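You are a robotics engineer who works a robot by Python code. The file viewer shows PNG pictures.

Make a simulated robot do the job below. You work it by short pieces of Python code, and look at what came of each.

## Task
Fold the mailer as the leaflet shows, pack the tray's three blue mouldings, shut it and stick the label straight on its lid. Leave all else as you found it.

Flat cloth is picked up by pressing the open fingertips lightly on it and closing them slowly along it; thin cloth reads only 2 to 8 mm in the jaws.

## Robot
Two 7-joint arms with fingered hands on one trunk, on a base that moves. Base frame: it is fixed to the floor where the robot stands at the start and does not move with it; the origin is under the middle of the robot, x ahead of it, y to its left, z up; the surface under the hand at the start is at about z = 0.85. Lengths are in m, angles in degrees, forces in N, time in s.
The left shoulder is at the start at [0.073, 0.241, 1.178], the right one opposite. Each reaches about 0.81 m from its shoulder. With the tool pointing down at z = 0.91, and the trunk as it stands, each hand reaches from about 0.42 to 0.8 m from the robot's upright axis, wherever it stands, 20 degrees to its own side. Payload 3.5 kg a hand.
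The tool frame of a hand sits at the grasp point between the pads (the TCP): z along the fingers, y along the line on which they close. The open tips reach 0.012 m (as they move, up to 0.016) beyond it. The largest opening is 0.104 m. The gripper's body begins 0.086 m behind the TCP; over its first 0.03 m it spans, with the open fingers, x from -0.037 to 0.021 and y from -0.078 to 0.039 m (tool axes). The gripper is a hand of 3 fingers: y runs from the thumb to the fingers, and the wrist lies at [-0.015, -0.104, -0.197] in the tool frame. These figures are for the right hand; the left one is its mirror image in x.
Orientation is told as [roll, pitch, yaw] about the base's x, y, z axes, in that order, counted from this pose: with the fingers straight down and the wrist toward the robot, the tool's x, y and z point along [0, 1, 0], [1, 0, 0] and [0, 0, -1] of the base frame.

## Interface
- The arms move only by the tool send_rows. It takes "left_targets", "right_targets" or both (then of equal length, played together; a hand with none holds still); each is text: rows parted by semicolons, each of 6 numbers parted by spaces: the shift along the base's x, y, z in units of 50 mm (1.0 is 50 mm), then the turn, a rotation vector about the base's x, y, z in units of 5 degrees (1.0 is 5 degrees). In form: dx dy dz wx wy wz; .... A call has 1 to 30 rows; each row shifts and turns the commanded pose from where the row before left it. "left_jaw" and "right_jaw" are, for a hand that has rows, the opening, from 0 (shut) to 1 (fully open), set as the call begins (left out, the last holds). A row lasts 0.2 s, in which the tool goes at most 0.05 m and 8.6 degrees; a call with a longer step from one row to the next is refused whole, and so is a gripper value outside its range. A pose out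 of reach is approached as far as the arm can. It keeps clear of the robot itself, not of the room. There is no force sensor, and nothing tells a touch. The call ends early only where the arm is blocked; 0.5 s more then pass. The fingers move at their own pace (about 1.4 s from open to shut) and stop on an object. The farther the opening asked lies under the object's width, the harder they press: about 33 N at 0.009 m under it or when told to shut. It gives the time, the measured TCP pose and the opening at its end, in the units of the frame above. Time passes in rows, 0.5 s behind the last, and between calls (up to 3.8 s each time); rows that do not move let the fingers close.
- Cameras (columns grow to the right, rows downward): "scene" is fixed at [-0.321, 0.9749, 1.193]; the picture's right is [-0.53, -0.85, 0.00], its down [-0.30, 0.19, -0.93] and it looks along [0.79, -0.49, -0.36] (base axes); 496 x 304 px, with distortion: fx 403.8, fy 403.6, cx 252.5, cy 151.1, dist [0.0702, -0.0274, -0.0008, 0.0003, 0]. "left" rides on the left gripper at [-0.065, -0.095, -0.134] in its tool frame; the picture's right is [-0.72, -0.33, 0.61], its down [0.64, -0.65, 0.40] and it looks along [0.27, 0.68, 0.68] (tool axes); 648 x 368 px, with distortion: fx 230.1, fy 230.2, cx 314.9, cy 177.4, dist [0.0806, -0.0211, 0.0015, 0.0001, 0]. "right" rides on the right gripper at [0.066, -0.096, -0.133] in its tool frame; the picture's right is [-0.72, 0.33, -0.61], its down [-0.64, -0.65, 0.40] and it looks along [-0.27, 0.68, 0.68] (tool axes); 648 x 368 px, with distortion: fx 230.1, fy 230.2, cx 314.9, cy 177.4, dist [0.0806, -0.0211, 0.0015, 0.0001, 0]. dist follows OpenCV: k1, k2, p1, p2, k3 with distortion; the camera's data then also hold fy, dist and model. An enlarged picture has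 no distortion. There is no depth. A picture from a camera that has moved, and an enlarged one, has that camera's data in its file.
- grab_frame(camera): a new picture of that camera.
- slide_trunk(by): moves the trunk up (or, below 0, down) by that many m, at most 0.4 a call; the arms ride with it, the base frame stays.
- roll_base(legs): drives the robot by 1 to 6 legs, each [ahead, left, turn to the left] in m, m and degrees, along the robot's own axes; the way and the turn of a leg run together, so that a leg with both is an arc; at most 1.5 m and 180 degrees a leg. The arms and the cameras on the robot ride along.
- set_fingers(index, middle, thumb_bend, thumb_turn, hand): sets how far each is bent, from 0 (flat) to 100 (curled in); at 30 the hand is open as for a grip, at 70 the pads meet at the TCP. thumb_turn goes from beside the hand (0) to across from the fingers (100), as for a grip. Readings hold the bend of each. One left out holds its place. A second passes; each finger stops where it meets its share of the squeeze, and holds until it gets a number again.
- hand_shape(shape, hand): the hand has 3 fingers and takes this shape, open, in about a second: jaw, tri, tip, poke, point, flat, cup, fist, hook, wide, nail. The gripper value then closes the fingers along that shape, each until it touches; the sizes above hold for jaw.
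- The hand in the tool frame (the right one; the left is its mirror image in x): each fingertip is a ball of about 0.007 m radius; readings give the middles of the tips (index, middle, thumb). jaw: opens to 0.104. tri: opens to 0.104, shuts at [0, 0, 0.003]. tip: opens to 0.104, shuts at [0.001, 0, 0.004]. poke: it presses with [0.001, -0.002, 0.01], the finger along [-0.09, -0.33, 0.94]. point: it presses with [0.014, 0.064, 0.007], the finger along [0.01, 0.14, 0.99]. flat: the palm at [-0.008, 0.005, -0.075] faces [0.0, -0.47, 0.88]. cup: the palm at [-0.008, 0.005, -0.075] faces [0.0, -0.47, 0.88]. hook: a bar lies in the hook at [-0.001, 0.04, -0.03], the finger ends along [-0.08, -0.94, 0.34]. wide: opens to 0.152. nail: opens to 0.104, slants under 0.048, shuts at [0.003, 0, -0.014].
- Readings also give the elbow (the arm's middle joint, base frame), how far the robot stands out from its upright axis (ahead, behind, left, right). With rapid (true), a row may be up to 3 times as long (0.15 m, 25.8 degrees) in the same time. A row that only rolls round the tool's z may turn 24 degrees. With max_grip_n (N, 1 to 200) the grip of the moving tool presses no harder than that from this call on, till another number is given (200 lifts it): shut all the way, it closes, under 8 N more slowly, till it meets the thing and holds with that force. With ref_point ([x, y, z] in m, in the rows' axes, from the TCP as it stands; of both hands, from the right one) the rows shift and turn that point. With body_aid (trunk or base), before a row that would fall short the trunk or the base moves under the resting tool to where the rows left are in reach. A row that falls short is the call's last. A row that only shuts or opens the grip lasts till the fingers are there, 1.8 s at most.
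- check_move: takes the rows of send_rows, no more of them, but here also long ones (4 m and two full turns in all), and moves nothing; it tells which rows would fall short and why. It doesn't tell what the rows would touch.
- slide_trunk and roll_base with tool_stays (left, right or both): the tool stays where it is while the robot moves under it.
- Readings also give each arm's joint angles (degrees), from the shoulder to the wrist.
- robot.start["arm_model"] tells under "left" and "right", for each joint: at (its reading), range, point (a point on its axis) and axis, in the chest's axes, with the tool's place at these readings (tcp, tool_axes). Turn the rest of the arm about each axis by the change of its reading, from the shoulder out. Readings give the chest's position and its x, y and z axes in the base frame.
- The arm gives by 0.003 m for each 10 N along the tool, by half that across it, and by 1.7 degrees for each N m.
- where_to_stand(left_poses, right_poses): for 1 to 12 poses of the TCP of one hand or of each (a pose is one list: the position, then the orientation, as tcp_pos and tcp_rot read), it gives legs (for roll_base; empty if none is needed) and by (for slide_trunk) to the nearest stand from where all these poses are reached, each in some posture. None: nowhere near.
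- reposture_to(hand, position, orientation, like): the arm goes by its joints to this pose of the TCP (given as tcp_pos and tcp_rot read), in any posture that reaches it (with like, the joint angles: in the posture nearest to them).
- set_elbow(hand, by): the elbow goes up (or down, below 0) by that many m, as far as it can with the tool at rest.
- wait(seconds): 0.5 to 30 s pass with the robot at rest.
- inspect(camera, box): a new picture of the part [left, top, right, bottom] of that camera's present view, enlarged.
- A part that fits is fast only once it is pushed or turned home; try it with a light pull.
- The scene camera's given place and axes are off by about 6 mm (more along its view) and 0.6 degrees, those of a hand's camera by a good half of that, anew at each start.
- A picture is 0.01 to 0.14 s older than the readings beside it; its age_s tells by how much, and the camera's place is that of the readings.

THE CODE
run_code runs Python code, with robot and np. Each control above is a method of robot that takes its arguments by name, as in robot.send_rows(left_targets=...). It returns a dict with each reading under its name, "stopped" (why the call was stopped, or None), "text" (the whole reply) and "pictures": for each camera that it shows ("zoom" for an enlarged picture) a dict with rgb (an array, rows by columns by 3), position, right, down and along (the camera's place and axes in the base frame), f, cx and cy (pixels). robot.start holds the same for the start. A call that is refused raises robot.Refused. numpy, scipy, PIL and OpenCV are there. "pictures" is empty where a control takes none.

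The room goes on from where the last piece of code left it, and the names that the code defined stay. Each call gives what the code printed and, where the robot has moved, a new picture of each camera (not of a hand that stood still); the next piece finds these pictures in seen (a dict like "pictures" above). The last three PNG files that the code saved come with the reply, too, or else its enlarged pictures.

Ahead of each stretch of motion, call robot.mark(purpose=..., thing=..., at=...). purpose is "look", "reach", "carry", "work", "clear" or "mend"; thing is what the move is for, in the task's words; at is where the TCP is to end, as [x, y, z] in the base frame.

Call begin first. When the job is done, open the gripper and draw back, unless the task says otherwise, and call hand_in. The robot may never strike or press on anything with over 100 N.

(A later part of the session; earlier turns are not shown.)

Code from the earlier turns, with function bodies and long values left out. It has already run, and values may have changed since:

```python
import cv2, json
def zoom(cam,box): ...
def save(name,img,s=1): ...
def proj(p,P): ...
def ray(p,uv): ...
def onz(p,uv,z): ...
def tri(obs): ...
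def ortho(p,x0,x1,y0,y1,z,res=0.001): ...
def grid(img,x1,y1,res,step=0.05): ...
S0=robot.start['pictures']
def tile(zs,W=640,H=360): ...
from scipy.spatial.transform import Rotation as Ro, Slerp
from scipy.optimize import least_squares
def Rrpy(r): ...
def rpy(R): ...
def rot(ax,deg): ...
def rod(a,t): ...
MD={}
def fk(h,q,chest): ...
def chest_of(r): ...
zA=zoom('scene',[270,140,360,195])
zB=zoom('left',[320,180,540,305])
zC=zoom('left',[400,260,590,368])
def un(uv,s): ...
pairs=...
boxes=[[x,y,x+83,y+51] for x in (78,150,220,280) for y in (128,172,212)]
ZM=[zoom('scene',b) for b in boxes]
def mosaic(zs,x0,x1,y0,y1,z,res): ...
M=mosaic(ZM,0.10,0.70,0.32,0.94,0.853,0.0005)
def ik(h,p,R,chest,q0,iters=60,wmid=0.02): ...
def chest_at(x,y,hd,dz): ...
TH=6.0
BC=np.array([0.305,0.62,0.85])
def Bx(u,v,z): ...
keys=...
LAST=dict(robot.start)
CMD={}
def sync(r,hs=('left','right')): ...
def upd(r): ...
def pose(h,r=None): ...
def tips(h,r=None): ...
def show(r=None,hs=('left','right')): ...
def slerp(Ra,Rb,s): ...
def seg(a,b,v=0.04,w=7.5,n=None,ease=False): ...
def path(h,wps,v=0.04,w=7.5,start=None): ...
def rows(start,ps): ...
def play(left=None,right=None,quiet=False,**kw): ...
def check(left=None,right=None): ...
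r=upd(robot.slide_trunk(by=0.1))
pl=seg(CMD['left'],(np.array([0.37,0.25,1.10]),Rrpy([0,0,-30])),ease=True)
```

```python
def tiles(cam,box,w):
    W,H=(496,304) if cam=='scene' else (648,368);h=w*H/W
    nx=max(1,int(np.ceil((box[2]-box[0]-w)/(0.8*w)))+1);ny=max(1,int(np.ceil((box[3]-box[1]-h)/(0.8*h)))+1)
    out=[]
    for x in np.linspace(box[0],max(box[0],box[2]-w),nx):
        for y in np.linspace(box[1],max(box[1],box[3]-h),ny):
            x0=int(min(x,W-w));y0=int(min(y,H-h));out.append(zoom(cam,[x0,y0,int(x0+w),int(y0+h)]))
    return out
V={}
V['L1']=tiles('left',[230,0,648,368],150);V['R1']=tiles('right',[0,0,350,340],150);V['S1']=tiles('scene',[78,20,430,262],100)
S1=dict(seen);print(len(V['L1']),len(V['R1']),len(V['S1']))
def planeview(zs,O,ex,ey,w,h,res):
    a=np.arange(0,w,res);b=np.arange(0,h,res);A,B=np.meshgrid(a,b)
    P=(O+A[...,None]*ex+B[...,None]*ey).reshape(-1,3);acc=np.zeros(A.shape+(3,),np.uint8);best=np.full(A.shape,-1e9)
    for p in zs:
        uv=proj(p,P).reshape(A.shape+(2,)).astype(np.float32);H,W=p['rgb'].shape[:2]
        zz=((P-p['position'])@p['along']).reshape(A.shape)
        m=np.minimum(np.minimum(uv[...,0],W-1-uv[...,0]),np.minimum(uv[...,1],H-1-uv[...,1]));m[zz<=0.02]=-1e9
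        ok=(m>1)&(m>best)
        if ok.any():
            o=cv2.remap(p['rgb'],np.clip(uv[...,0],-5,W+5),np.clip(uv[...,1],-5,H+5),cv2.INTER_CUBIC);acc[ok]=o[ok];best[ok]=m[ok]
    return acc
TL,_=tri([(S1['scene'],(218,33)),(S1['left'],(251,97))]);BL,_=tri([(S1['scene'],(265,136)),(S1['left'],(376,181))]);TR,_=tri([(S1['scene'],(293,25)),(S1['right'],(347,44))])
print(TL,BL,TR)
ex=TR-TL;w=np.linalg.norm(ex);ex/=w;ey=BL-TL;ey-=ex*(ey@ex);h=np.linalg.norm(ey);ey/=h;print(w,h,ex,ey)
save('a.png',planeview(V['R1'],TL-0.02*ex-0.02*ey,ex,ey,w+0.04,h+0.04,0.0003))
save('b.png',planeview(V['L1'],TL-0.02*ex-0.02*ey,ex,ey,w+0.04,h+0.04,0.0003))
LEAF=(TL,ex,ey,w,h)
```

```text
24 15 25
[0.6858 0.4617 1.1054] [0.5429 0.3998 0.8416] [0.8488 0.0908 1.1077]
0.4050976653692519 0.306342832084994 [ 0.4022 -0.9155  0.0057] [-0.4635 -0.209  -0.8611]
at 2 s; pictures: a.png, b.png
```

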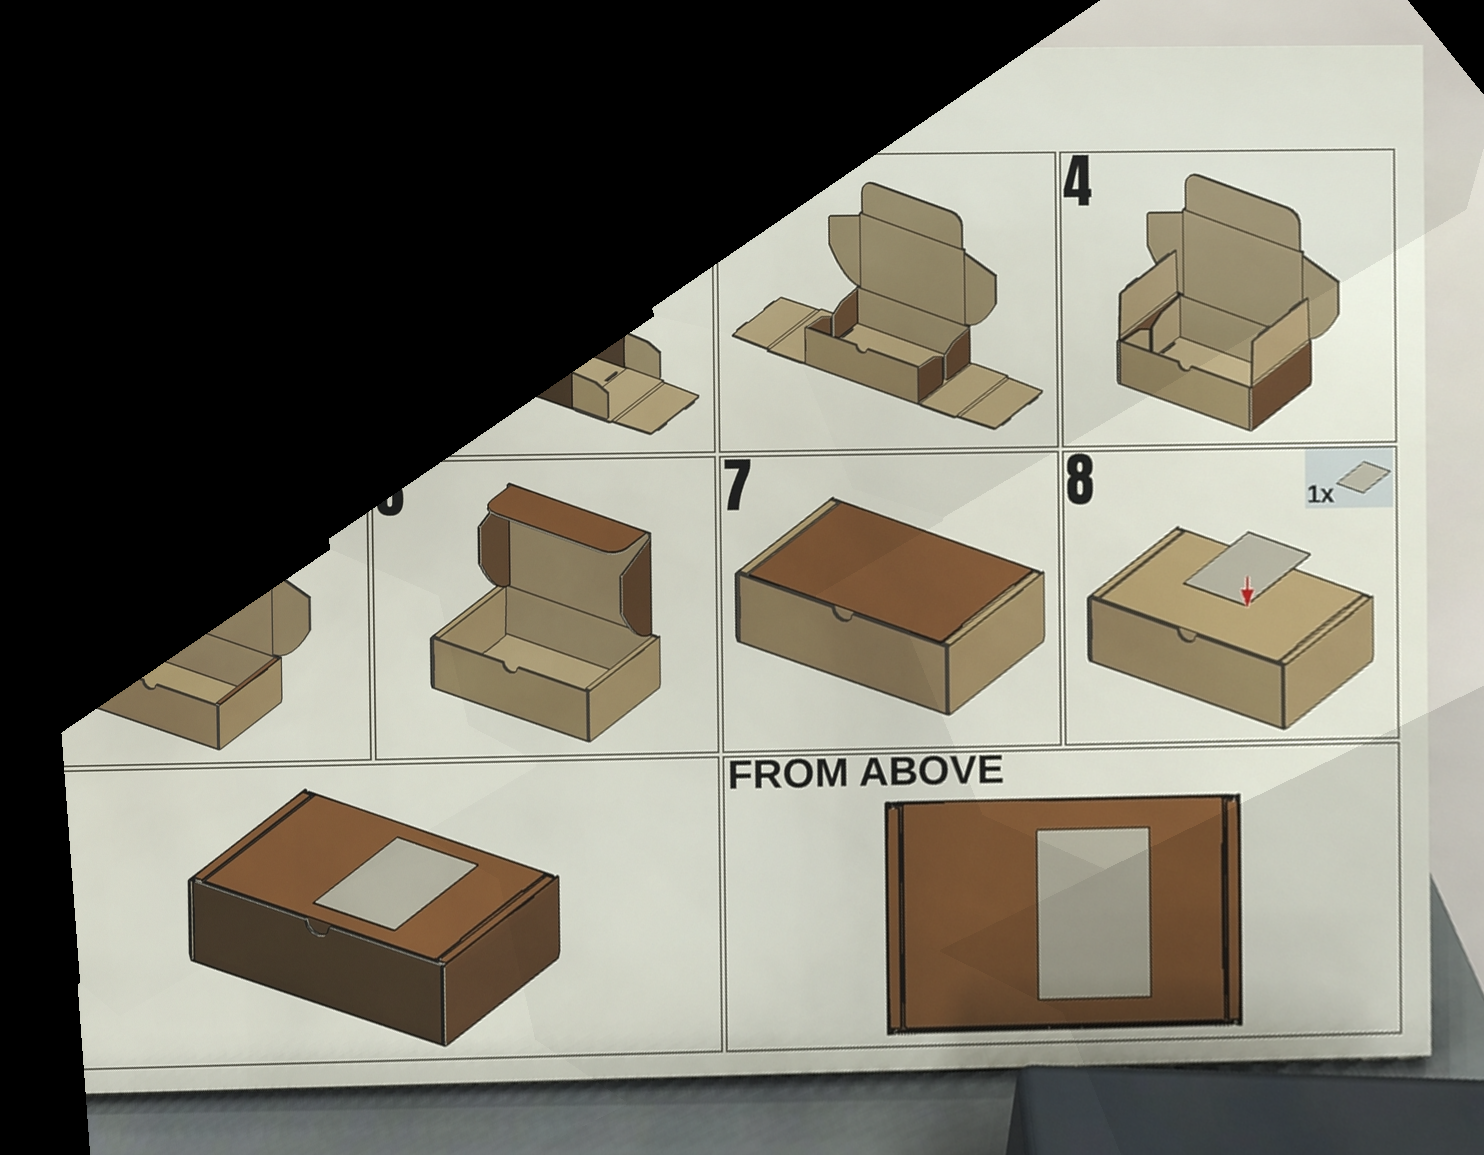

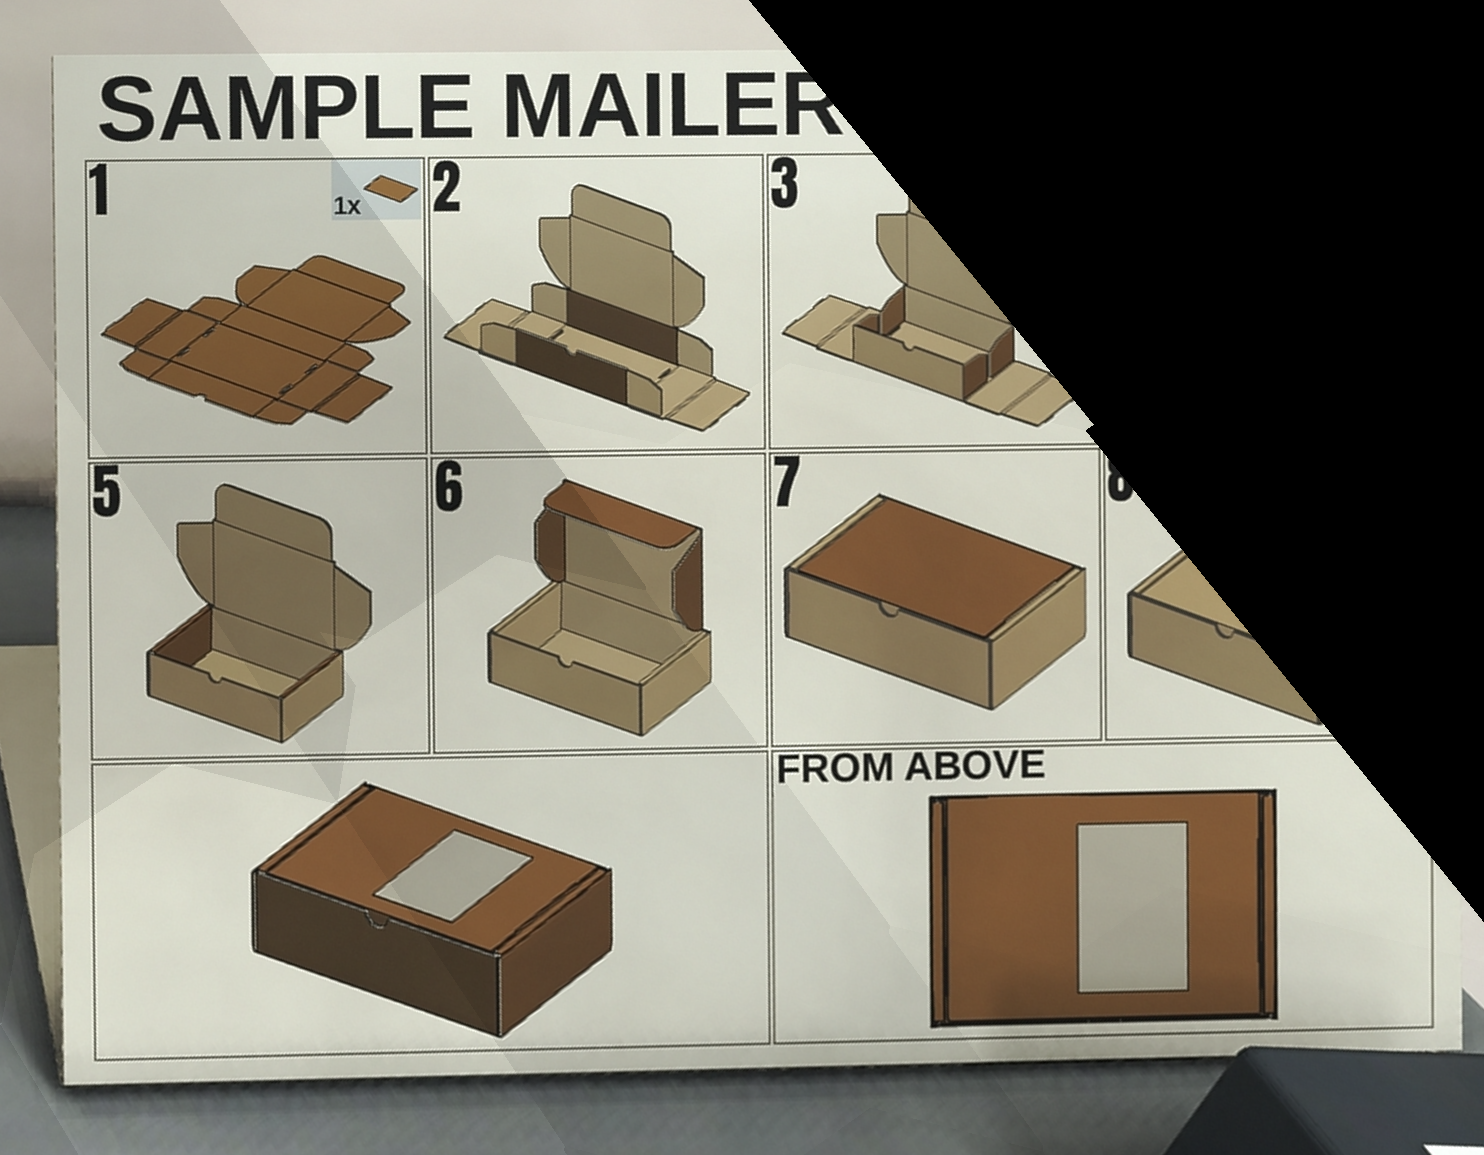

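```python
robot.mark(purpose='reach',thing='mailer',at=[0.37,0.25,1.10])
r=play(left=pl)
V['L2']=tiles('left',[230,0,648,368],150);L2=r['pictures']['left']
HD=23.0;nrm=np.array([np.cos(np.radians(HD)),np.sin(np.radians(HD))]);tan=np.array([-nrm[1],nrm[0]])
goal=-0.015*nrm+0.449*tan;print(goal)
# one arc: constant body speed with the turn
th=np.radians(HD-0.1);A=np.array([[np.sin(th),-(1-np.cos(th))],[1-np.cos(th),np.sin(th)]])/th
leg=np.linalg.solve(A,goal-np.array([-0.0017,0.0011]));print(leg)
robot.mark(purpose='reach',thing='mailer',at=[*(goal+0.37*nrm+0.25*tan).round(3),1.10])
r=upd(robot.roll_base(legs=[[float(leg[0]),float(leg[1]),HD-0.1]]));print(r['text']);sync(r)
```

```text
t 3.6 stopped None
left [0.3699 0.2499 1.0989] [  0.    0.1 -30. ] err mm [-0.1 -0.1 -1.1] deg [ 0.   0.1 -0. ] gap 0.1038 jaw [30.0, 30.0, 30.0, 97.0]
   q [30.7, 65.3, -13.1, 140.4, 70.3, -83.3, 25.2] tips [[-0.0055, 0.0576, 0.0035], [0.0114, 0.0588, 0.0042], [0.0001, -0.0593, 0.0018]]
Traceback (most recent call last):
  File "code11", line 4, in <module>
    V['L2']=tiles('left',[230,0,648,368],150);L2=r['pictures']['left']
                                                 ~~~~~~~~~~~~~^^^^^^^^
KeyError: 'left'
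at 4 s; pictures: scene, left, 141_zoom.png, 142_zoom.png, 143_zoom.png
```

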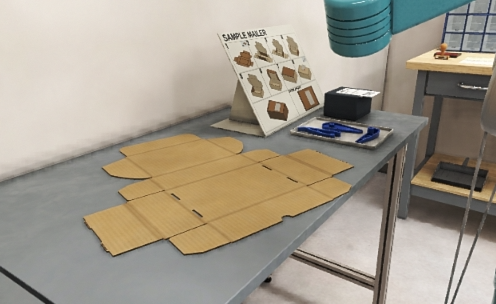

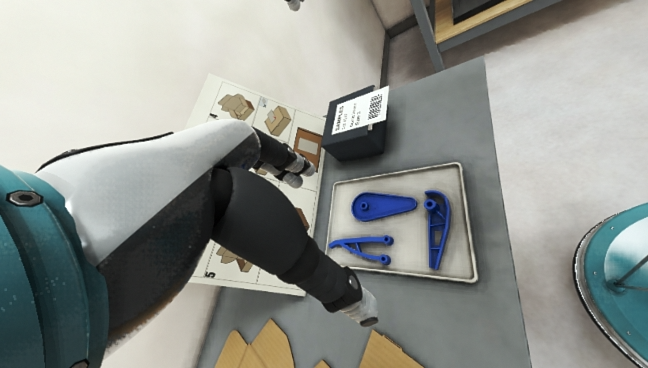

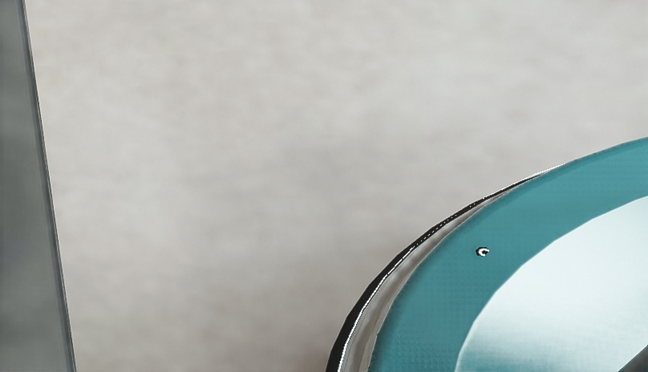

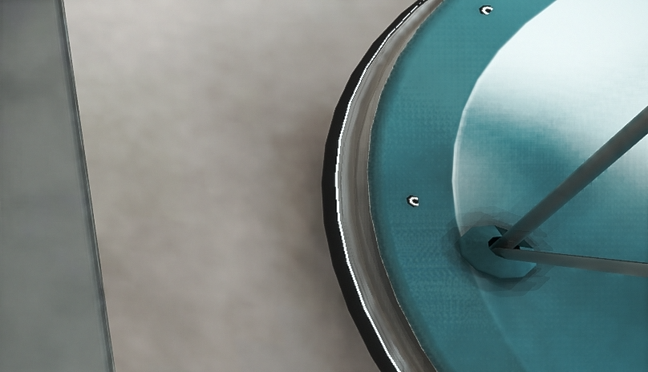

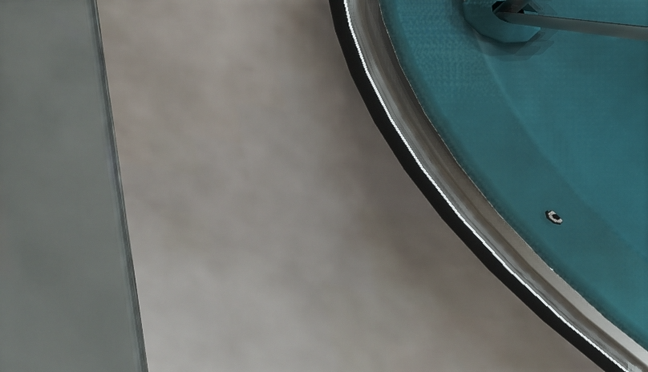

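```python
L2=seen['left'];print(LAST['left_elbow'],LAST['chest position'],LAST['stands out'])
HD=23.0;nrm=np.array([np.cos(np.radians(HD)),np.sin(np.radians(HD))]);tan=np.array([-nrm[1],nrm[0]])
goal=-0.015*nrm+0.449*tan;print(goal)
def tow(e): return np.r_[goal+e[0]*nrm+e[1]*tan,e[2]]
print(tow(LAST['left_elbow']),S0['scene']['position'])
# the family of postures for the present left pose
q=np.array(LAST['left_joint angles']);ch=chest_of(LAST);p,R=CMD['left']
def nullwalk(h,q,p,R,ch,sgn,n=12,step=6):
    out=[];prev=None;q=np.array(q,float)
    for i in range(n):
        P,Rc,pts,axs=fk(h,q,ch);J=np.vstack([np.cross(axs,P-pts).T,0.25*axs.T]);nv=np.linalg.svd(J)[2][-1]
        if prev is None: nv*=sgn*np.sign(nv[1])
        elif nv@prev<0: nv=-nv
        prev=nv;q=q+nv*step*2;q,e,mg,pts=ik(h,p,R,ch,q,iters=12,wmid=0);out.append((q.round(),round(e,3),pts[3].round(3)))
    return out
for o in nullwalk('left',q,p,R,ch,-1): print(o,tow(o[2]).round(2))
```

```text
[0.1315, 0.5133, 1.1747] [0.0286, -0.0001, 1.2809] [0.548, 0.24, 0.588, 0.313]
[-0.1892  0.4074]
[-0.2688  0.9313  1.1747] [-0.321   0.9749  1.193 ]
(array([ 28.,  59.,  -7., 141.,  69., -90.,  23.]), np.float64(0.0), array([0.138, 0.497, 1.145])) [-0.26  0.92  1.14]
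(array([ 27.,  51.,  -3., 141.,  67., -97.,  20.]), np.float64(0.0), array([0.147, 0.475, 1.116])) [-0.24  0.9   1.12]
(array([  26.,   44.,    1.,  141.,   64., -105.,   16.]), np.float64(0.0), array([0.157, 0.45 , 1.089])) [-0.22  0.88  1.09]
(array([  27.,   36.,    4.,  141.,   60., -112.,   12.]), np.float64(0.0), array([0.168, 0.42 , 1.067])) [-0.2   0.86  1.07]
(array([  27.,   34.,    5.,  141.,   59., -114.,   11.]), np.float64(0.0), array([0.171, 0.411, 1.061])) [-0.19  0.85  1.06]
(array([  27.,   34.,    5.,  141.,   59., -114.,   11.]), np.float64(0.0), array([0.171, 0.411, 1.061])) [-0.19  0.85  1.06]
(array([  27.,   34.,    5.,  141.,   59., -114.,   11.]), np.float64(0.0), array([0.171, 0.411, 1.061])) [-0.19  0.85  1.06]
(array([  27.,   34.,    5.,  141.,   59., -114.,   11.]), np.float64(0.0), array([0.171, 0.411, 1.061])) [-0.19  0.85  1.06]
(array([  27.,   34.,    5.,  141.,   59., -114.,   11.]), np.float64(0.0), array([0.171, 0.411, 1.061])) [-0.19  0.85  1.06]
(array([  27.,   34.,    5.,  141.,   59., -114.,   11.]), np.float64(0.0), array([0.171, 0.411, 1.061])) [-0.19  0.85  1.06]
(array([  27.,   34.,    5.,  141.,   59., -114.,   11.]), np.float64(0.0), array([0.171, 0.411, 1.061])) [-0.19  0.85  1.06]
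(array([  27.,   34.,    5.,  141.,   59., -114.,   11.]), np.float64(0.0), array([0.171, 0.411, 1.061])) [-0.19  0.85  1.06]
at 4 s; pictures: none, as the robot has not moved
```

```python
ch=chest_of(LAST)
pR=np.array([0.38,-0.20,1.09]);RR=Rrpy([0,0,30])
q,e,mg,pts=ik('right',pR,RR,ch,[25,35,-20,120,-30,-70,0]);print(q.round(),e,mg,pts[3])
pL=np.array([0.46,0.13,1.07]);RL=Rrpy([0,0,-25])
q2,e2,mg2,pts2=ik('left',pL,RL,ch,LAST['left_joint angles']);print(q2.round(),e2,mg2,pts2[3],tow(pts2[3]))
robot.mark(purpose='reach',thing='mailer',at=pR.tolist())
r=upd(robot.reposture_to(hand='right',position=pR.tolist(),orientation=[0,0,30],like=q.round(1).tolist()));sync(r,('right',));show(r)
robot.mark(purpose='reach',thing='mailer',at=pL.tolist())
r=play(left=seg(CMD['left'],(pL,RL),ease=True));print(r['left_elbow'],tow(r['left_elbow']),r['right_elbow'])
```

```text
[ 61.  66. -51. 141.  65. -76.  40.] 3.622580840375977e-06 2.238042695193741 [ 0.1766 -0.5081  1.2175]
[ 77.  47. -72. 123.  55. -76.  50.] 2.415770924107531e-07 19.927135553535535 [0.2662 0.4428 1.2208] [-0.1172  0.919   1.2208]
t 7.9 stopped None
left [0.3701 0.2501 1.0987] [  0.    0.2 -30. ] err mm [ 0.1  0.1 -1.3] deg [ 0.1  0.2 -0. ] gap 0.1038 jaw [30.0, 30.0, 30.0, 97.0]
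   q [30.3, 65.2, -12.9, 140.4, 70.2, -83.3, 25.1] tips [[-0.0055, 0.0576, 0.0035], [0.0114, 0.0588, 0.0042], [0.0001, -0.0593, 0.0018]]
right [ 0.3797 -0.1993  1.0898] [-0.1 -0.1 29.9] err mm [0. 0. 0.] deg [0. 0. 0.] gap 0.1041 jaw [30.0, 30.0, 30.0, 97.0]
   q [61.4, 66.5, -51.5, 140.6, 64.4, -75.7, 39.5] tips [[0.0064, 0.0578, 0.0038], [-0.0108, 0.0588, 0.0034], [-0.0005, -0.0589, 0.0023]]
t 9.7 stopped None
left [0.4581 0.1297 1.0674] [  0.    0.1 -25.1] err mm [-1.9 -0.3 -2.6] deg [ 0.   0.1 -0.1] gap 0.1038 jaw [30.0, 30.0, 30.0, 97.0]
   q [51.4, 33.9, -40.9, 122.8, 44.5, -94.6, 33.4] tips [[-0.0055, 0.0576, 0.0035], [0.0114, 0.0588, 0.0042], [0.0001, -0.0593, 0.0018]]
[0.2517, 0.394, 1.1166] [-0.1115  0.8685  1.1166] [0.1754, -0.5057, 1.2196]
at 10 s; pictures: scene, right, left
```

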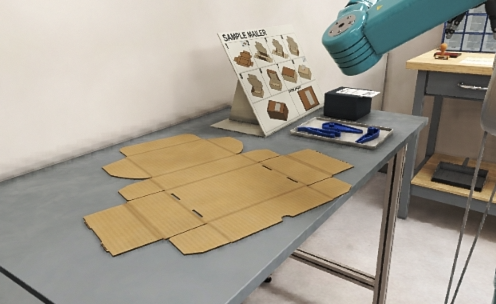

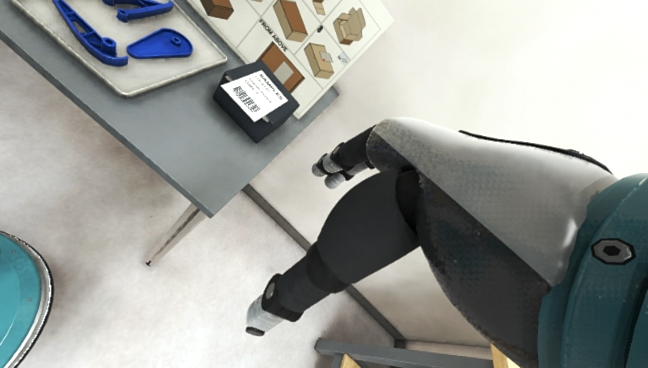

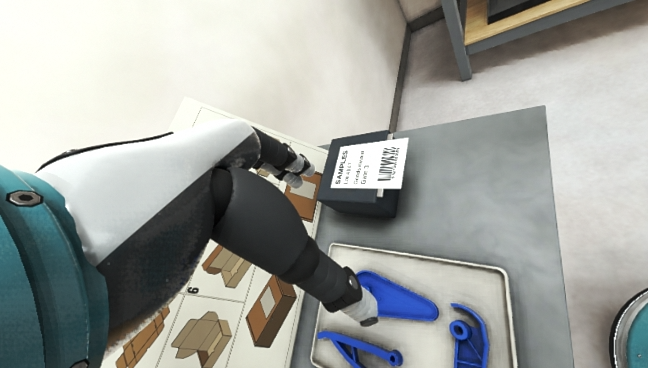

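```python
L3=seen['left'];R3=seen['right']
V['L3']=tiles('left',[300,95,560,368],150);V['R3']=tiles('right',[20,0,400,230],150)
th=np.radians(HD-0.1);A=np.array([[np.sin(th),-(1-np.cos(th))],[1-np.cos(th),np.sin(th)]])/th
leg=np.linalg.solve(A,goal-np.array([-0.0017,0.0011]));print(leg)
robot.mark(purpose='reach',thing='mailer',at=tow([0.46,0.13,1.07]).round(3).tolist())
r=upd(robot.roll_base(legs=[[float(leg[0]),float(leg[1]),HD-0.1]]));print(r['text']);sync(r)
save('a.png',np.zeros((8,8,3)))
```

```text
[-0.1038  0.4384]
t: 12.7
left_tcp_pos: [0.1996, 0.7089, 1.0689]
left_tcp_rot: [-0.1, -0.1, -3.7]
left_finger_gap: 0.1038
left_shape: jaw
left_bend: [30.0, 30.0, 30.0, 97.0]
left_fingertips: [[-0.0055, 0.0576, 0.0035], [0.0114, 0.0588, 0.0042], [0.0001, -0.0593, 0.0018]]
left_joint angles: [51.3, 34.0, -40.8, 122.8, 44.5, -94.4, 33.3]
left_elbow: [-0.0885, 0.8761, 1.1204]
right_tcp_pos: [0.248, 0.3728, 1.0897]
right_tcp_rot: [-0.2, -0.1, 51.4]
right_finger_gap: 0.1041
right_shape: jaw
right_bend: [30.0, 30.0, 30.0, 97.0]
right_fingertips: [[0.0064, 0.0578, 0.0038], [-0.0108, 0.0588, 0.0034], [-0.0005, -0.0589, 0.0023]]
right_joint angles: [61.4, 66.3, -51.5, 140.5, 64.3, -75.7, 39.5]
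right_elbow: [0.1708, 0.0104, 1.2162]
trunk travel left (down, up): [-0.375, 0.379]
robot x, y, heading: [-0.1788, 0.4179, 21.3]
stands out: [0.536, 0.24, 0.468, 0.575]
chest position: [-0.1528, 0.4283, 1.2815]
chest axes: [[0.9284, 0.3641, -0.075], [-0.3651, 0.931, -0.0005], [0.0696, 0.0278, 0.9972]]
at 13 s; pictures: scene, right, left, a.png
```

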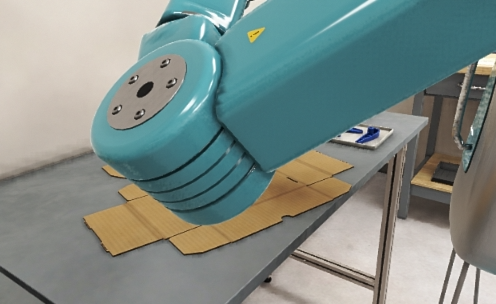

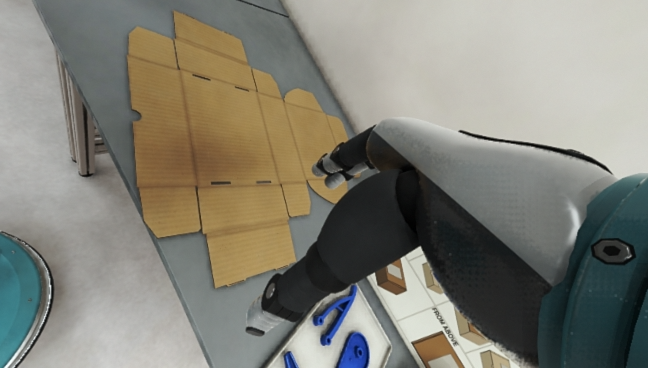

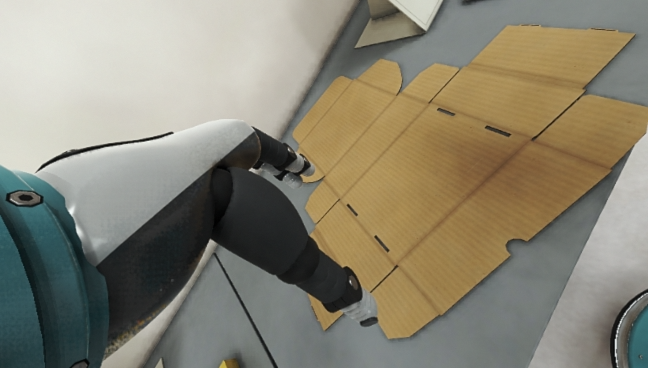

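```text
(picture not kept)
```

```python
L4=seen['left'];R4=seen['right']
V['L4']=tiles('left',[280,0,648,350],130);V['R4']=tiles('right',[110,0,400,368],130)
def top(zs,x0,x1,y0,y1,z,res): return planeview(zs,np.array([x1,y1,z]),np.array([0,-1.,0]),np.array([-1.,0,0]),y1-y0,x1-x0,res)
OM={k:top(V[k],0.10,0.70,0.32,0.94,0.853,0.0005) for k in ('L4','R4','L1','S1')}
for n,k in (('a','L4'),('b','R4'),('c','L1')): save(n+'.png',grid(OM[k],0.70,0.94,0.0005))
```

```text
at 13 s; pictures: a.png, b.png, c.png
```

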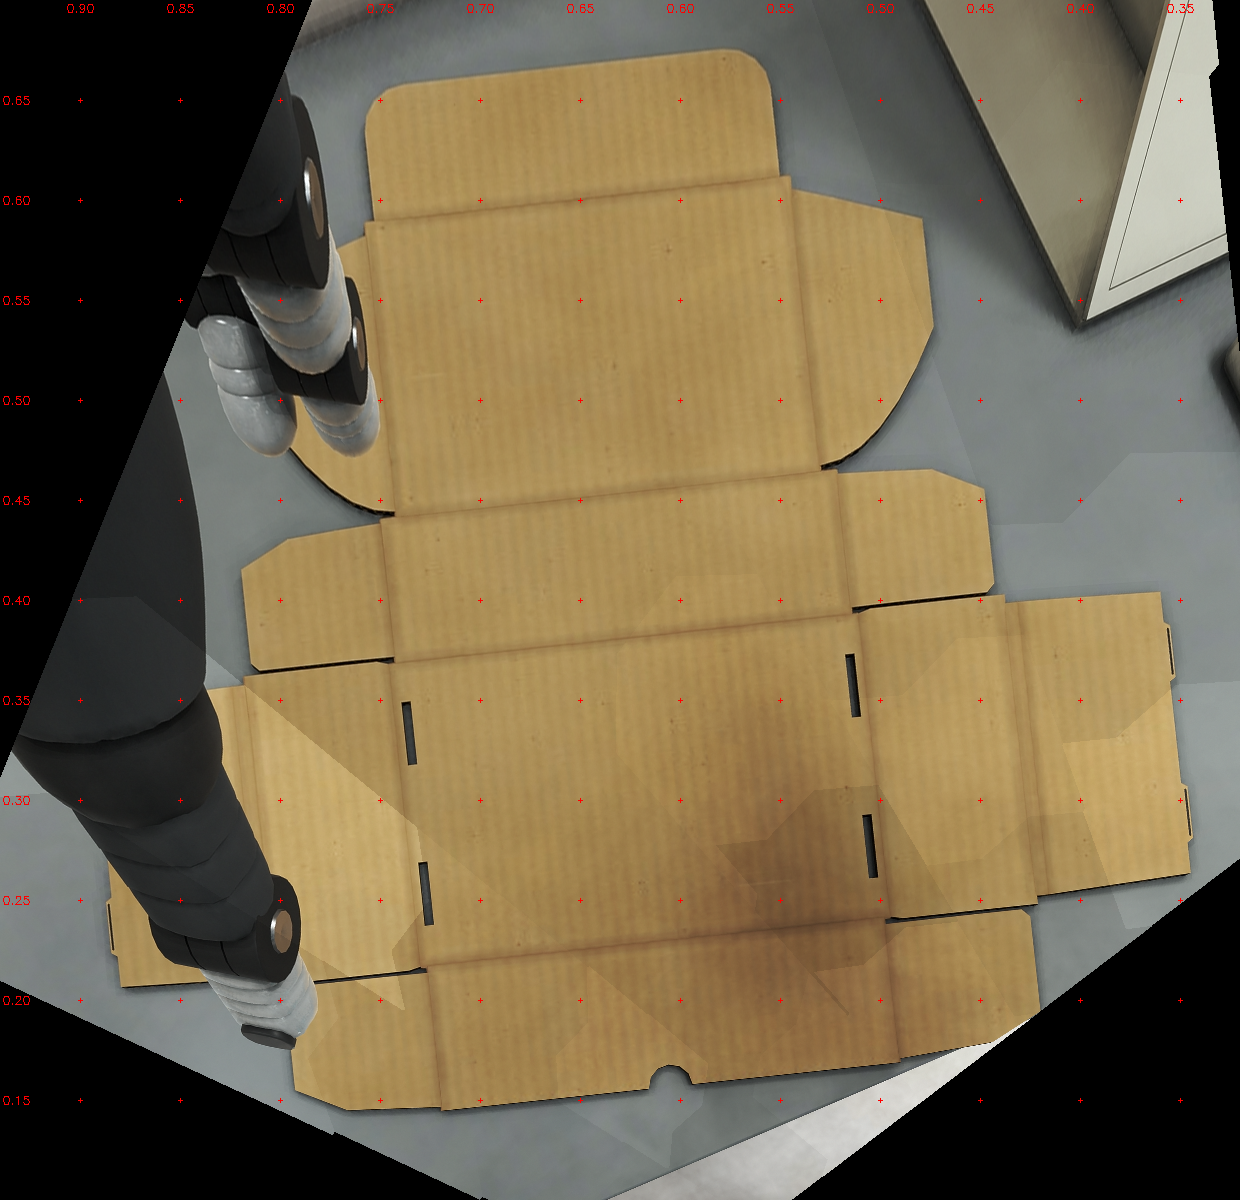

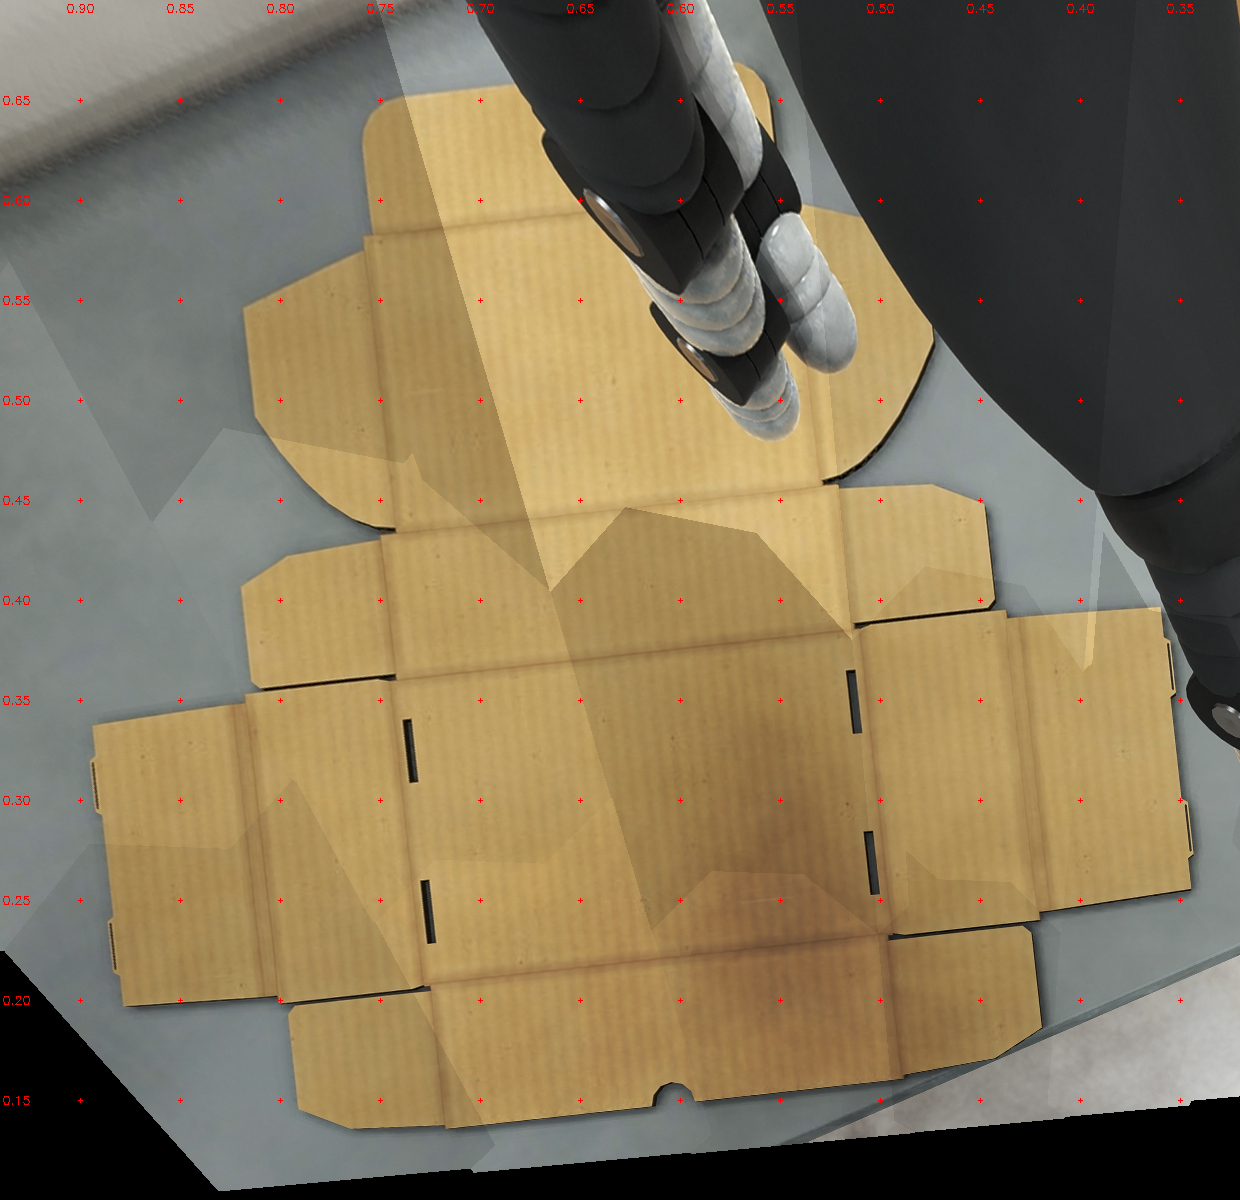

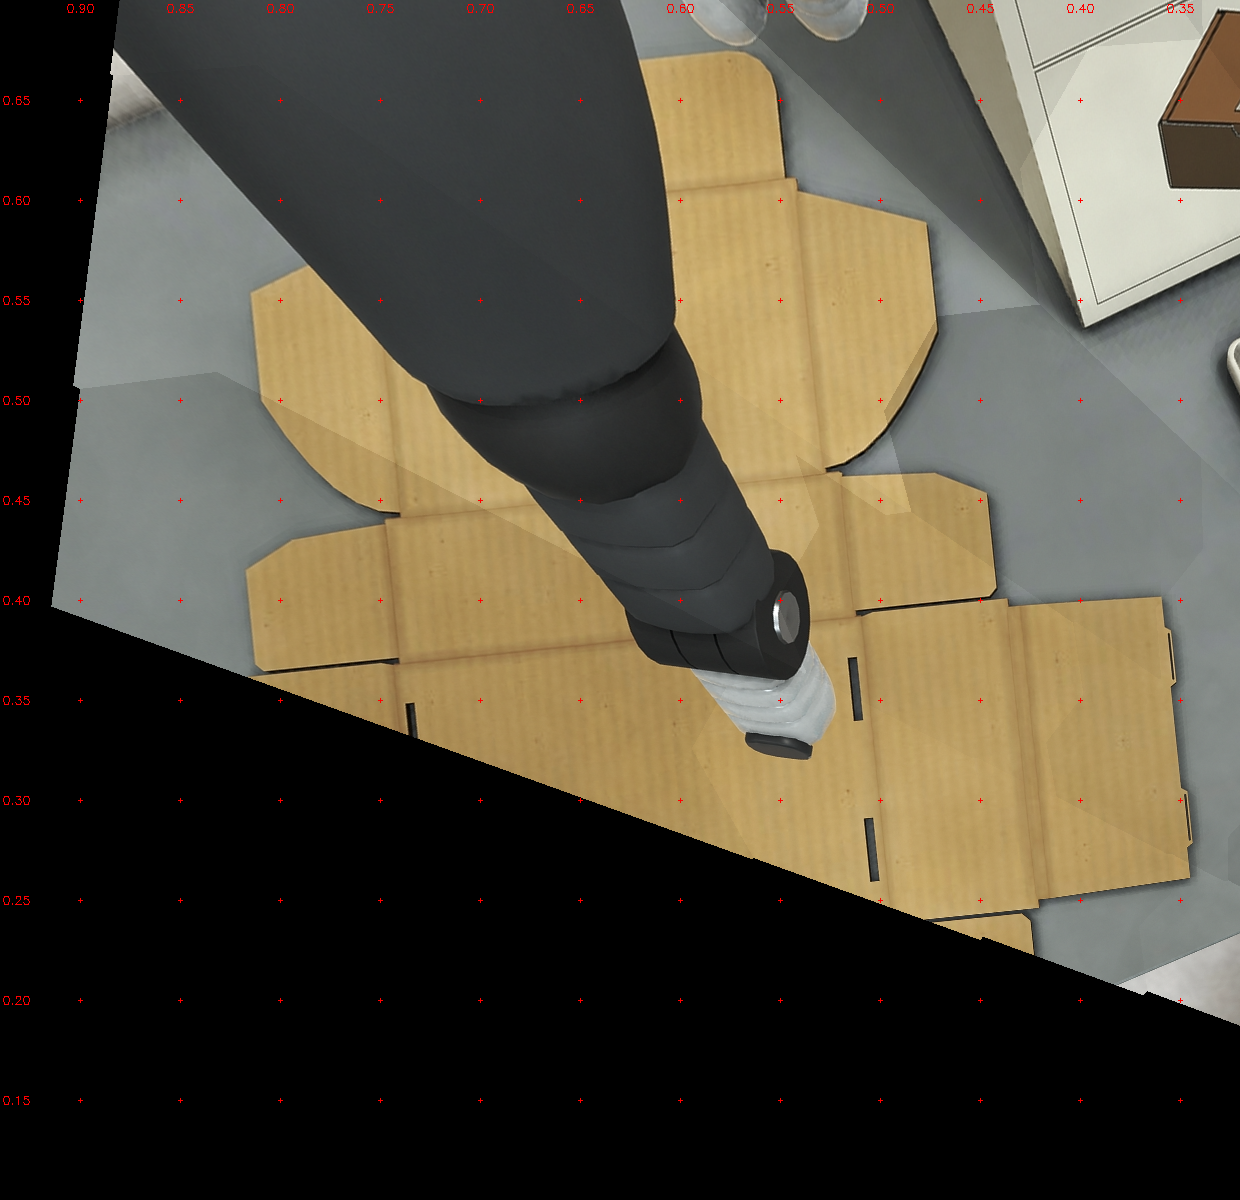

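```python
X,e=tri([(R3,(217,93)),(L3,(330,188))]);print(X,e)
X,e=tri([(S1['right'],(207,245)),(L3,(401,189))]);print(X,e)
ims=[]
for k in ('L1','L2','L3','R1','R3','S1'):
    im=top(V[k],0.47,0.67,-0.07,0.13,0.915,0.0004);cv2.putText(im,k,(5,490),0,1,(255,0,0),2);ims.append(im[:500,:500])
save('a.png',np.vstack([np.hstack(ims[:3]),np.hstack(ims[3:])]))
```

```text
[0.5419 0.0869 0.9122] [array([ 22.9, -15.5]), array([32.9, 11.9])]
[0.4828 0.0574 0.9435] [array([0.3, 0.5]), array([-0.6,  0.4])]
at 13 s; pictures: a.png
```

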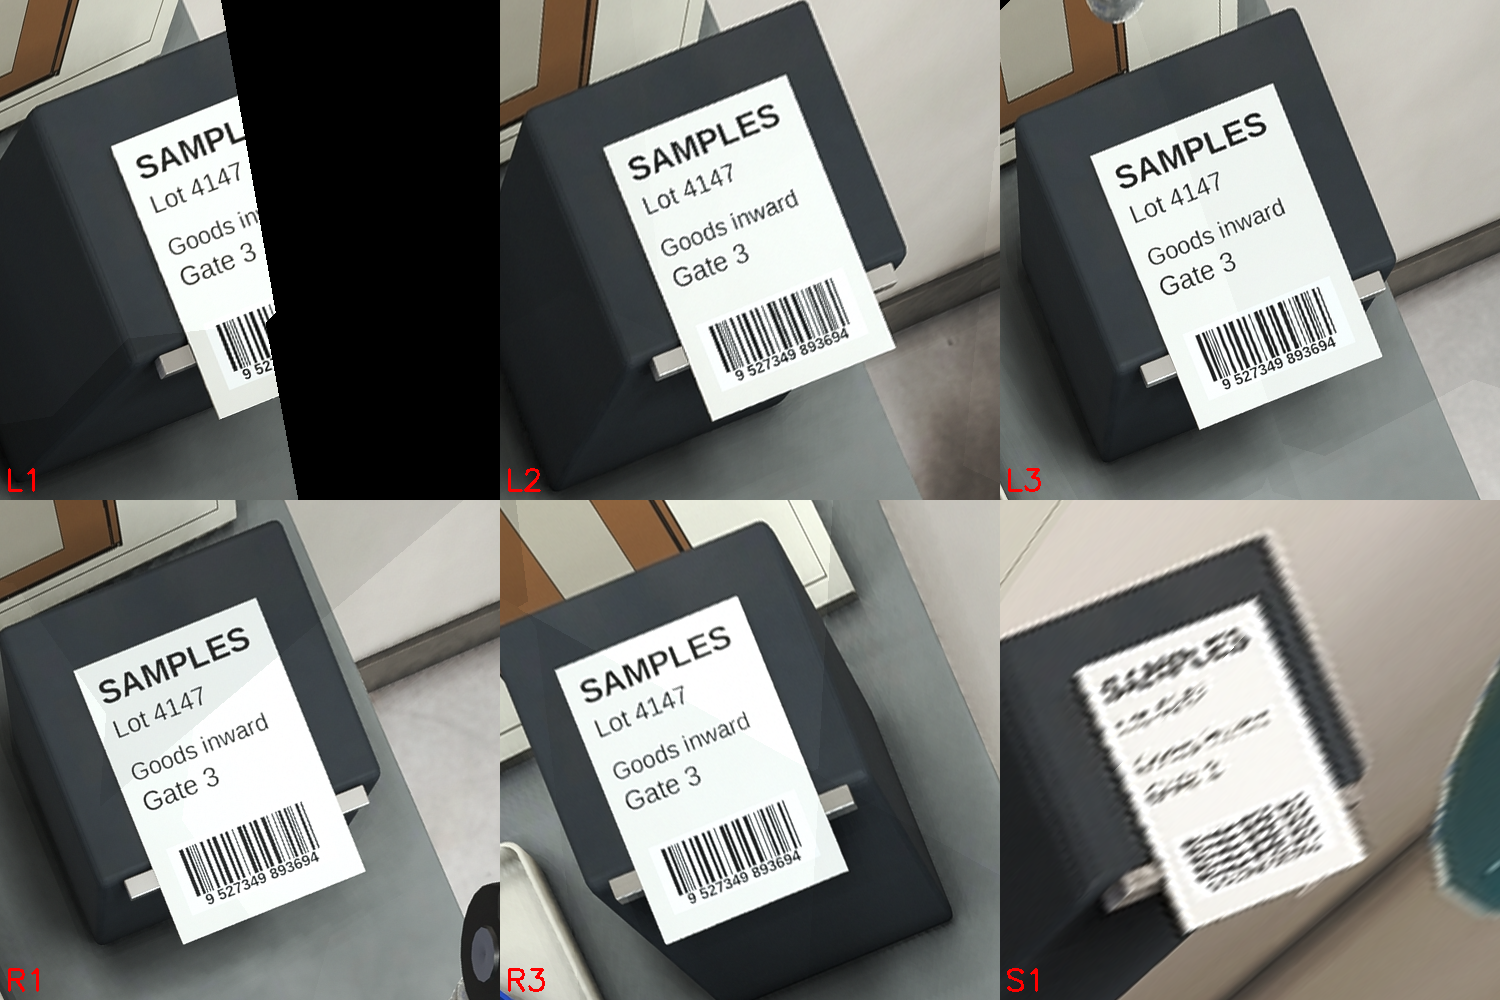

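```python
PK={'A':[(1160,591.5),(1160.5,607),(1161.5,596.5),(1116,637)],'B':[(1190,873),(1191,888.5),(1190,877.5),(1146,907)],
'C':[(1004,594.5),(1006,610),(1007,598.5),(962.5,640)],'D':[(1037,904),(1040,919.5),(1039,907),(997,937)],
'E':[(984,488.5),(984.5,503.5),(987,492.5),(945,537)],'F':[(922.5,218.5),None,(926.5,222),(883,279)],
'G':[(790.5,175.5),None,(795.5,178),(754,238)],'H':[(365,222),(363,236),None,(342,282)],
'I':[(241,570),(240.5,587),(246,571),(222.5,616)],'J':[None,(243.5,308.5),(250.5,293),(226.5,349)],
'K':[None,(92.5,725),None,(78,747)],'L':[(121.5,987),(123.5,1005.5),None,(106,1017)],
'M':[(295,1089),(298.5,1108.5),None,(276,1117)],'N':[None,(1042,1026.5),None,(1001,1040)],
'O':[(442,1109),(445.5,1127),None,(418,1136)],'P':[(899,1060),(904,1076),None,(865,1090)]}
OBS=[]  # (point, cam, view, unit direction in the nominal camera frame, sigma in rad)
VP={k:V[k][0] for k in V}
def camR(p): 
    U,_,Vt=np.linalg.svd(np.stack([p['right'],p['down'],p['along']],1));return U@Vt
def addobs(n,k,P,s):
    p=VP[k];d=P-p['position'];OBS.append((n,{'L':'left','R':'right','S':'scene'}[k[0]],k,camR(p).T@d/np.linalg.norm(d),s))
for n,l in PK.items():
    for k,c in zip(('L4','R4','L1','S1'),l):
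        if c: addobs(n,k,np.array([0.70-c[1]*0.0005,0.94-c[0]*0.0005,0.853]),0.0006 if k=='S1' else 0.001)
LB={'L1':[(111,144),None,None,(219,419)],'L2':[(104,147),(286,74),(395,348),(212,421)],'L3':[(90,156),(273,83),(382,357),(199,430)],'R1':[(74,171),(256,98),(366,371),(183,444)],'R3':[(55,169),(237,96),(348,371),(165,445)],'S1':[(82,170),(262,97),(367,357),(186,433)]}
for k,l in LB.items():
    for i,c in enumerate(l):
        if c: addobs('lab%d'%i,k,np.array([0.67-c[1]*0.0004,0.13-c[0]*0.0004,0.915]),0.001)
def bundle(OBS,flat):
    names=sorted(set(o[0] for o in OBS));views=sorted(set(o[2] for o in OBS));cams=['left','right','scene']
    X0=[]
    for n in names:
        A=np.zeros((3,3));b=np.zeros(3)
        for o in OBS:
            if o[0]==n: d=camR(VP[o[2]])@o[3];Mx=np.eye(3)-np.outer(d,d);A+=Mx;b+=Mx@VP[o[2]]['position']
        X0.append(np.linalg.solve(A,b))
    x0=np.r_[np.zeros(18),0.85,np.zeros(6*len(views)),np.ravel(X0)];nv=6*len(views)
    CR={k:camR(VP[k]) for k in views}
    def f(x):
        C=x[:18].reshape(3,6);W=x[19:19+nv].reshape(-1,6);X=x[19+nv:].reshape(-1,3);out=[];T={}
        for i,k in enumerate(views):
            c=C[cams.index({'L':'left','R':'right','S':'scene'}[k[0]])]+W[i];T[k]=(VP[k]['position']+CR[k]@c[3:],CR[k]@Ro.from_rotvec(c[:3]).as_matrix())
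        for n,c,k,d,s in OBS:
            v=T[k][1].T@(X[names.index(n)]-T[k][0]);out+=list((v/np.linalg.norm(v)-d)/s)
        for i,n in enumerate(names):
            if n in flat: out.append((X[i,2]-x[18])/0.0003)
        out+=list((C/np.array([[.004]*3+[.002]*3]*2+[[.007]*3+[.004,.004,.008]])).ravel())
        out+=list((W/np.array([[.0012]*3+[.0004]*3 if k[0]!='S' else [1e-5]*6 for k in views])).ravel())
        return np.array(out)
    s=least_squares(f,x0,loss='soft_l1',f_scale=2);x=s.x;cov=np.linalg.inv(s.jac.T@s.jac);sd=np.sqrt(np.diag(cov))
    print('rms',np.sqrt(np.mean(s.fun[:3*len(OBS)]**2)*1.5),'z',x[18],sd[18]);print(x[:18].reshape(3,6)*1000);print(sd[:18].reshape(3,6)*1000)
    return dict(zip(cams,x[:18].reshape(3,6))),x[18],dict(zip(names,x[19+nv:].reshape(-1,3)))
CAL,ZT,PTS=bundle(OBS,set(PK))
for k,v in PTS.items(): print(k,v)
```

```text
rms 0.31281827579320204 z 0.8509907238990215 0.0018317782670290463
[[ 1.053  -1.4165  4.6729  0.6223  0.4868  0.3138]
 [-5.0943  3.5005  6.0726  3.2087 -0.652   5.438 ]
 [ 3.3604  1.3744  4.7275  2.2548 -5.9402 -2.7692]]
[[1.6757 1.6601 1.4734 1.3284 1.224  1.4366]
 [2.014  2.1045 1.6435 1.4107 1.2526 1.5257]
 [1.0895 1.5427 1.0091 1.7599 1.9297 2.1963]]
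A [0.4024 0.3599 0.8511]
B [0.2615 0.346  0.8511]
C [0.4019 0.4376 0.8509]
D [0.2468 0.4219 0.851 ]
E [0.455  0.4474 0.8511]
F [0.5908 0.4775 0.851 ]
G [0.6134 0.5435 0.8509]
H [0.5917 0.7574 0.851 ]
I [0.4169 0.8204 0.851 ]
J [0.5566 0.8177 0.851 ]
K [0.3485 0.8954 0.851 ]
L [0.2077 0.8815 0.851 ]
M [0.1557 0.7941 0.851 ]
N [0.1932 0.4211 0.851 ]
O [0.1455 0.7206 0.8509]
P [0.1689 0.4907 0.8508]
lab0 [0.599  0.0944 0.9252]
lab1 [0.6266 0.0239 0.9252]
lab2 [ 0.5208 -0.0178  0.9248]
lab3 [0.4929 0.053  0.925 ]
at 13 s; pictures: none, as the robot has not moved
```

```python
def fix(p,cam):
    if p.get('fixed'): return p
    q=dict(p);R=camR(p);c=CAL[cam];R2=R@Ro.from_rotvec(c[:3]).as_matrix()
    q['position']=p['position']+R@c[3:];q['right'],q['down'],q['along']=R2[:,0],R2[:,1],R2[:,2];q['fixed']=True;return q
def zoomat(cam,P,w,base=None):
    b=base or robot.grab_frame(camera=cam)['pictures'][cam]
    W,H=(496,304) if cam=='scene' else (648,368);h=w*H/W
    u,v=proj(fix(b,cam),P)[0];x0=int(np.clip(u-w/2,0,W-w));y0=int(np.clip(v-h/2,0,H-h))
    return fix(zoom(cam,[x0,y0,int(x0+w),int(y0+h)]),cam)
def ball(img,p,C,rad=0.007,col=(255,0,0)):
    d=C-p['position'];L=np.linalg.norm(d);d/=L;a=np.cross(d,[0.3,0.2,1]);a/=np.linalg.norm(a);b=np.cross(d,a)
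    t=np.linspace(0,2*np.pi,40);P=C+rad*(np.outer(np.cos(t),a)+np.outer(np.sin(t),b))
    cv2.polylines(img,[np.round(proj(p,P)*16).astype(np.int32)],True,col,1,cv2.LINE_AA,4)
ims=[]
for h in ('left','right'):
    T=tips(h)
    for P in (T[2],T[:2].mean(0)):
        z=zoomat(h,P,108,seen[h]);im=z['rgb'].copy()
        for c in T: ball(im,z,c)
        ims.append(im)
save('a.png',tile(ims,648,368))
# frame of the blank
d=(PTS['K']+PTS['L']-PTS['A']-PTS['B']);TH0=np.degrees(np.arctan2(-d[0],d[1]));C0=(PTS['K']+PTS['L']+PTS['A']+PTS['B'])/4;print(TH0,C0)
Rb=rot([0,0,1],TH0)
for k in PK: print(k,np.round((PTS[k]-C0)@Rb*1000,1))
im=planeview([fix(p,'left') for p in V['L4']],C0+Rb@[0.40,0.30,0],-Rb[:,1],-Rb[:,0],0.60,0.57,0.0004)
save('b.png',grid(im,0.40,0.30,0.0004))
```

```text
5.742880596470122 [0.3051 0.6207 0.8511]
A [  70.8 -269.2    0. ]
B [ -70.8 -269.     0.1]
C [  78.  -191.9   -0.2]
D [ -77.8 -192.    -0.1]
E [ 131.8 -187.4    0. ]
F [ 270.  -171.1   -0.1]
G [ 299.1 -107.7   -0.2]
H [298.9 107.3  -0.1]
I [131.3 187.5  -0. ]
J [270.  170.8  -0. ]
K [ 70.7 269.   -0. ]
L [-70.7 269.2  -0. ]
M [-131.3  187.5   -0.1]
N [-131.3 -187.4   -0. ]
O [-148.7  115.4   -0.2]
P [-148.5 -115.7   -0.2]
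at 13 s; pictures: a.png, b.png
```

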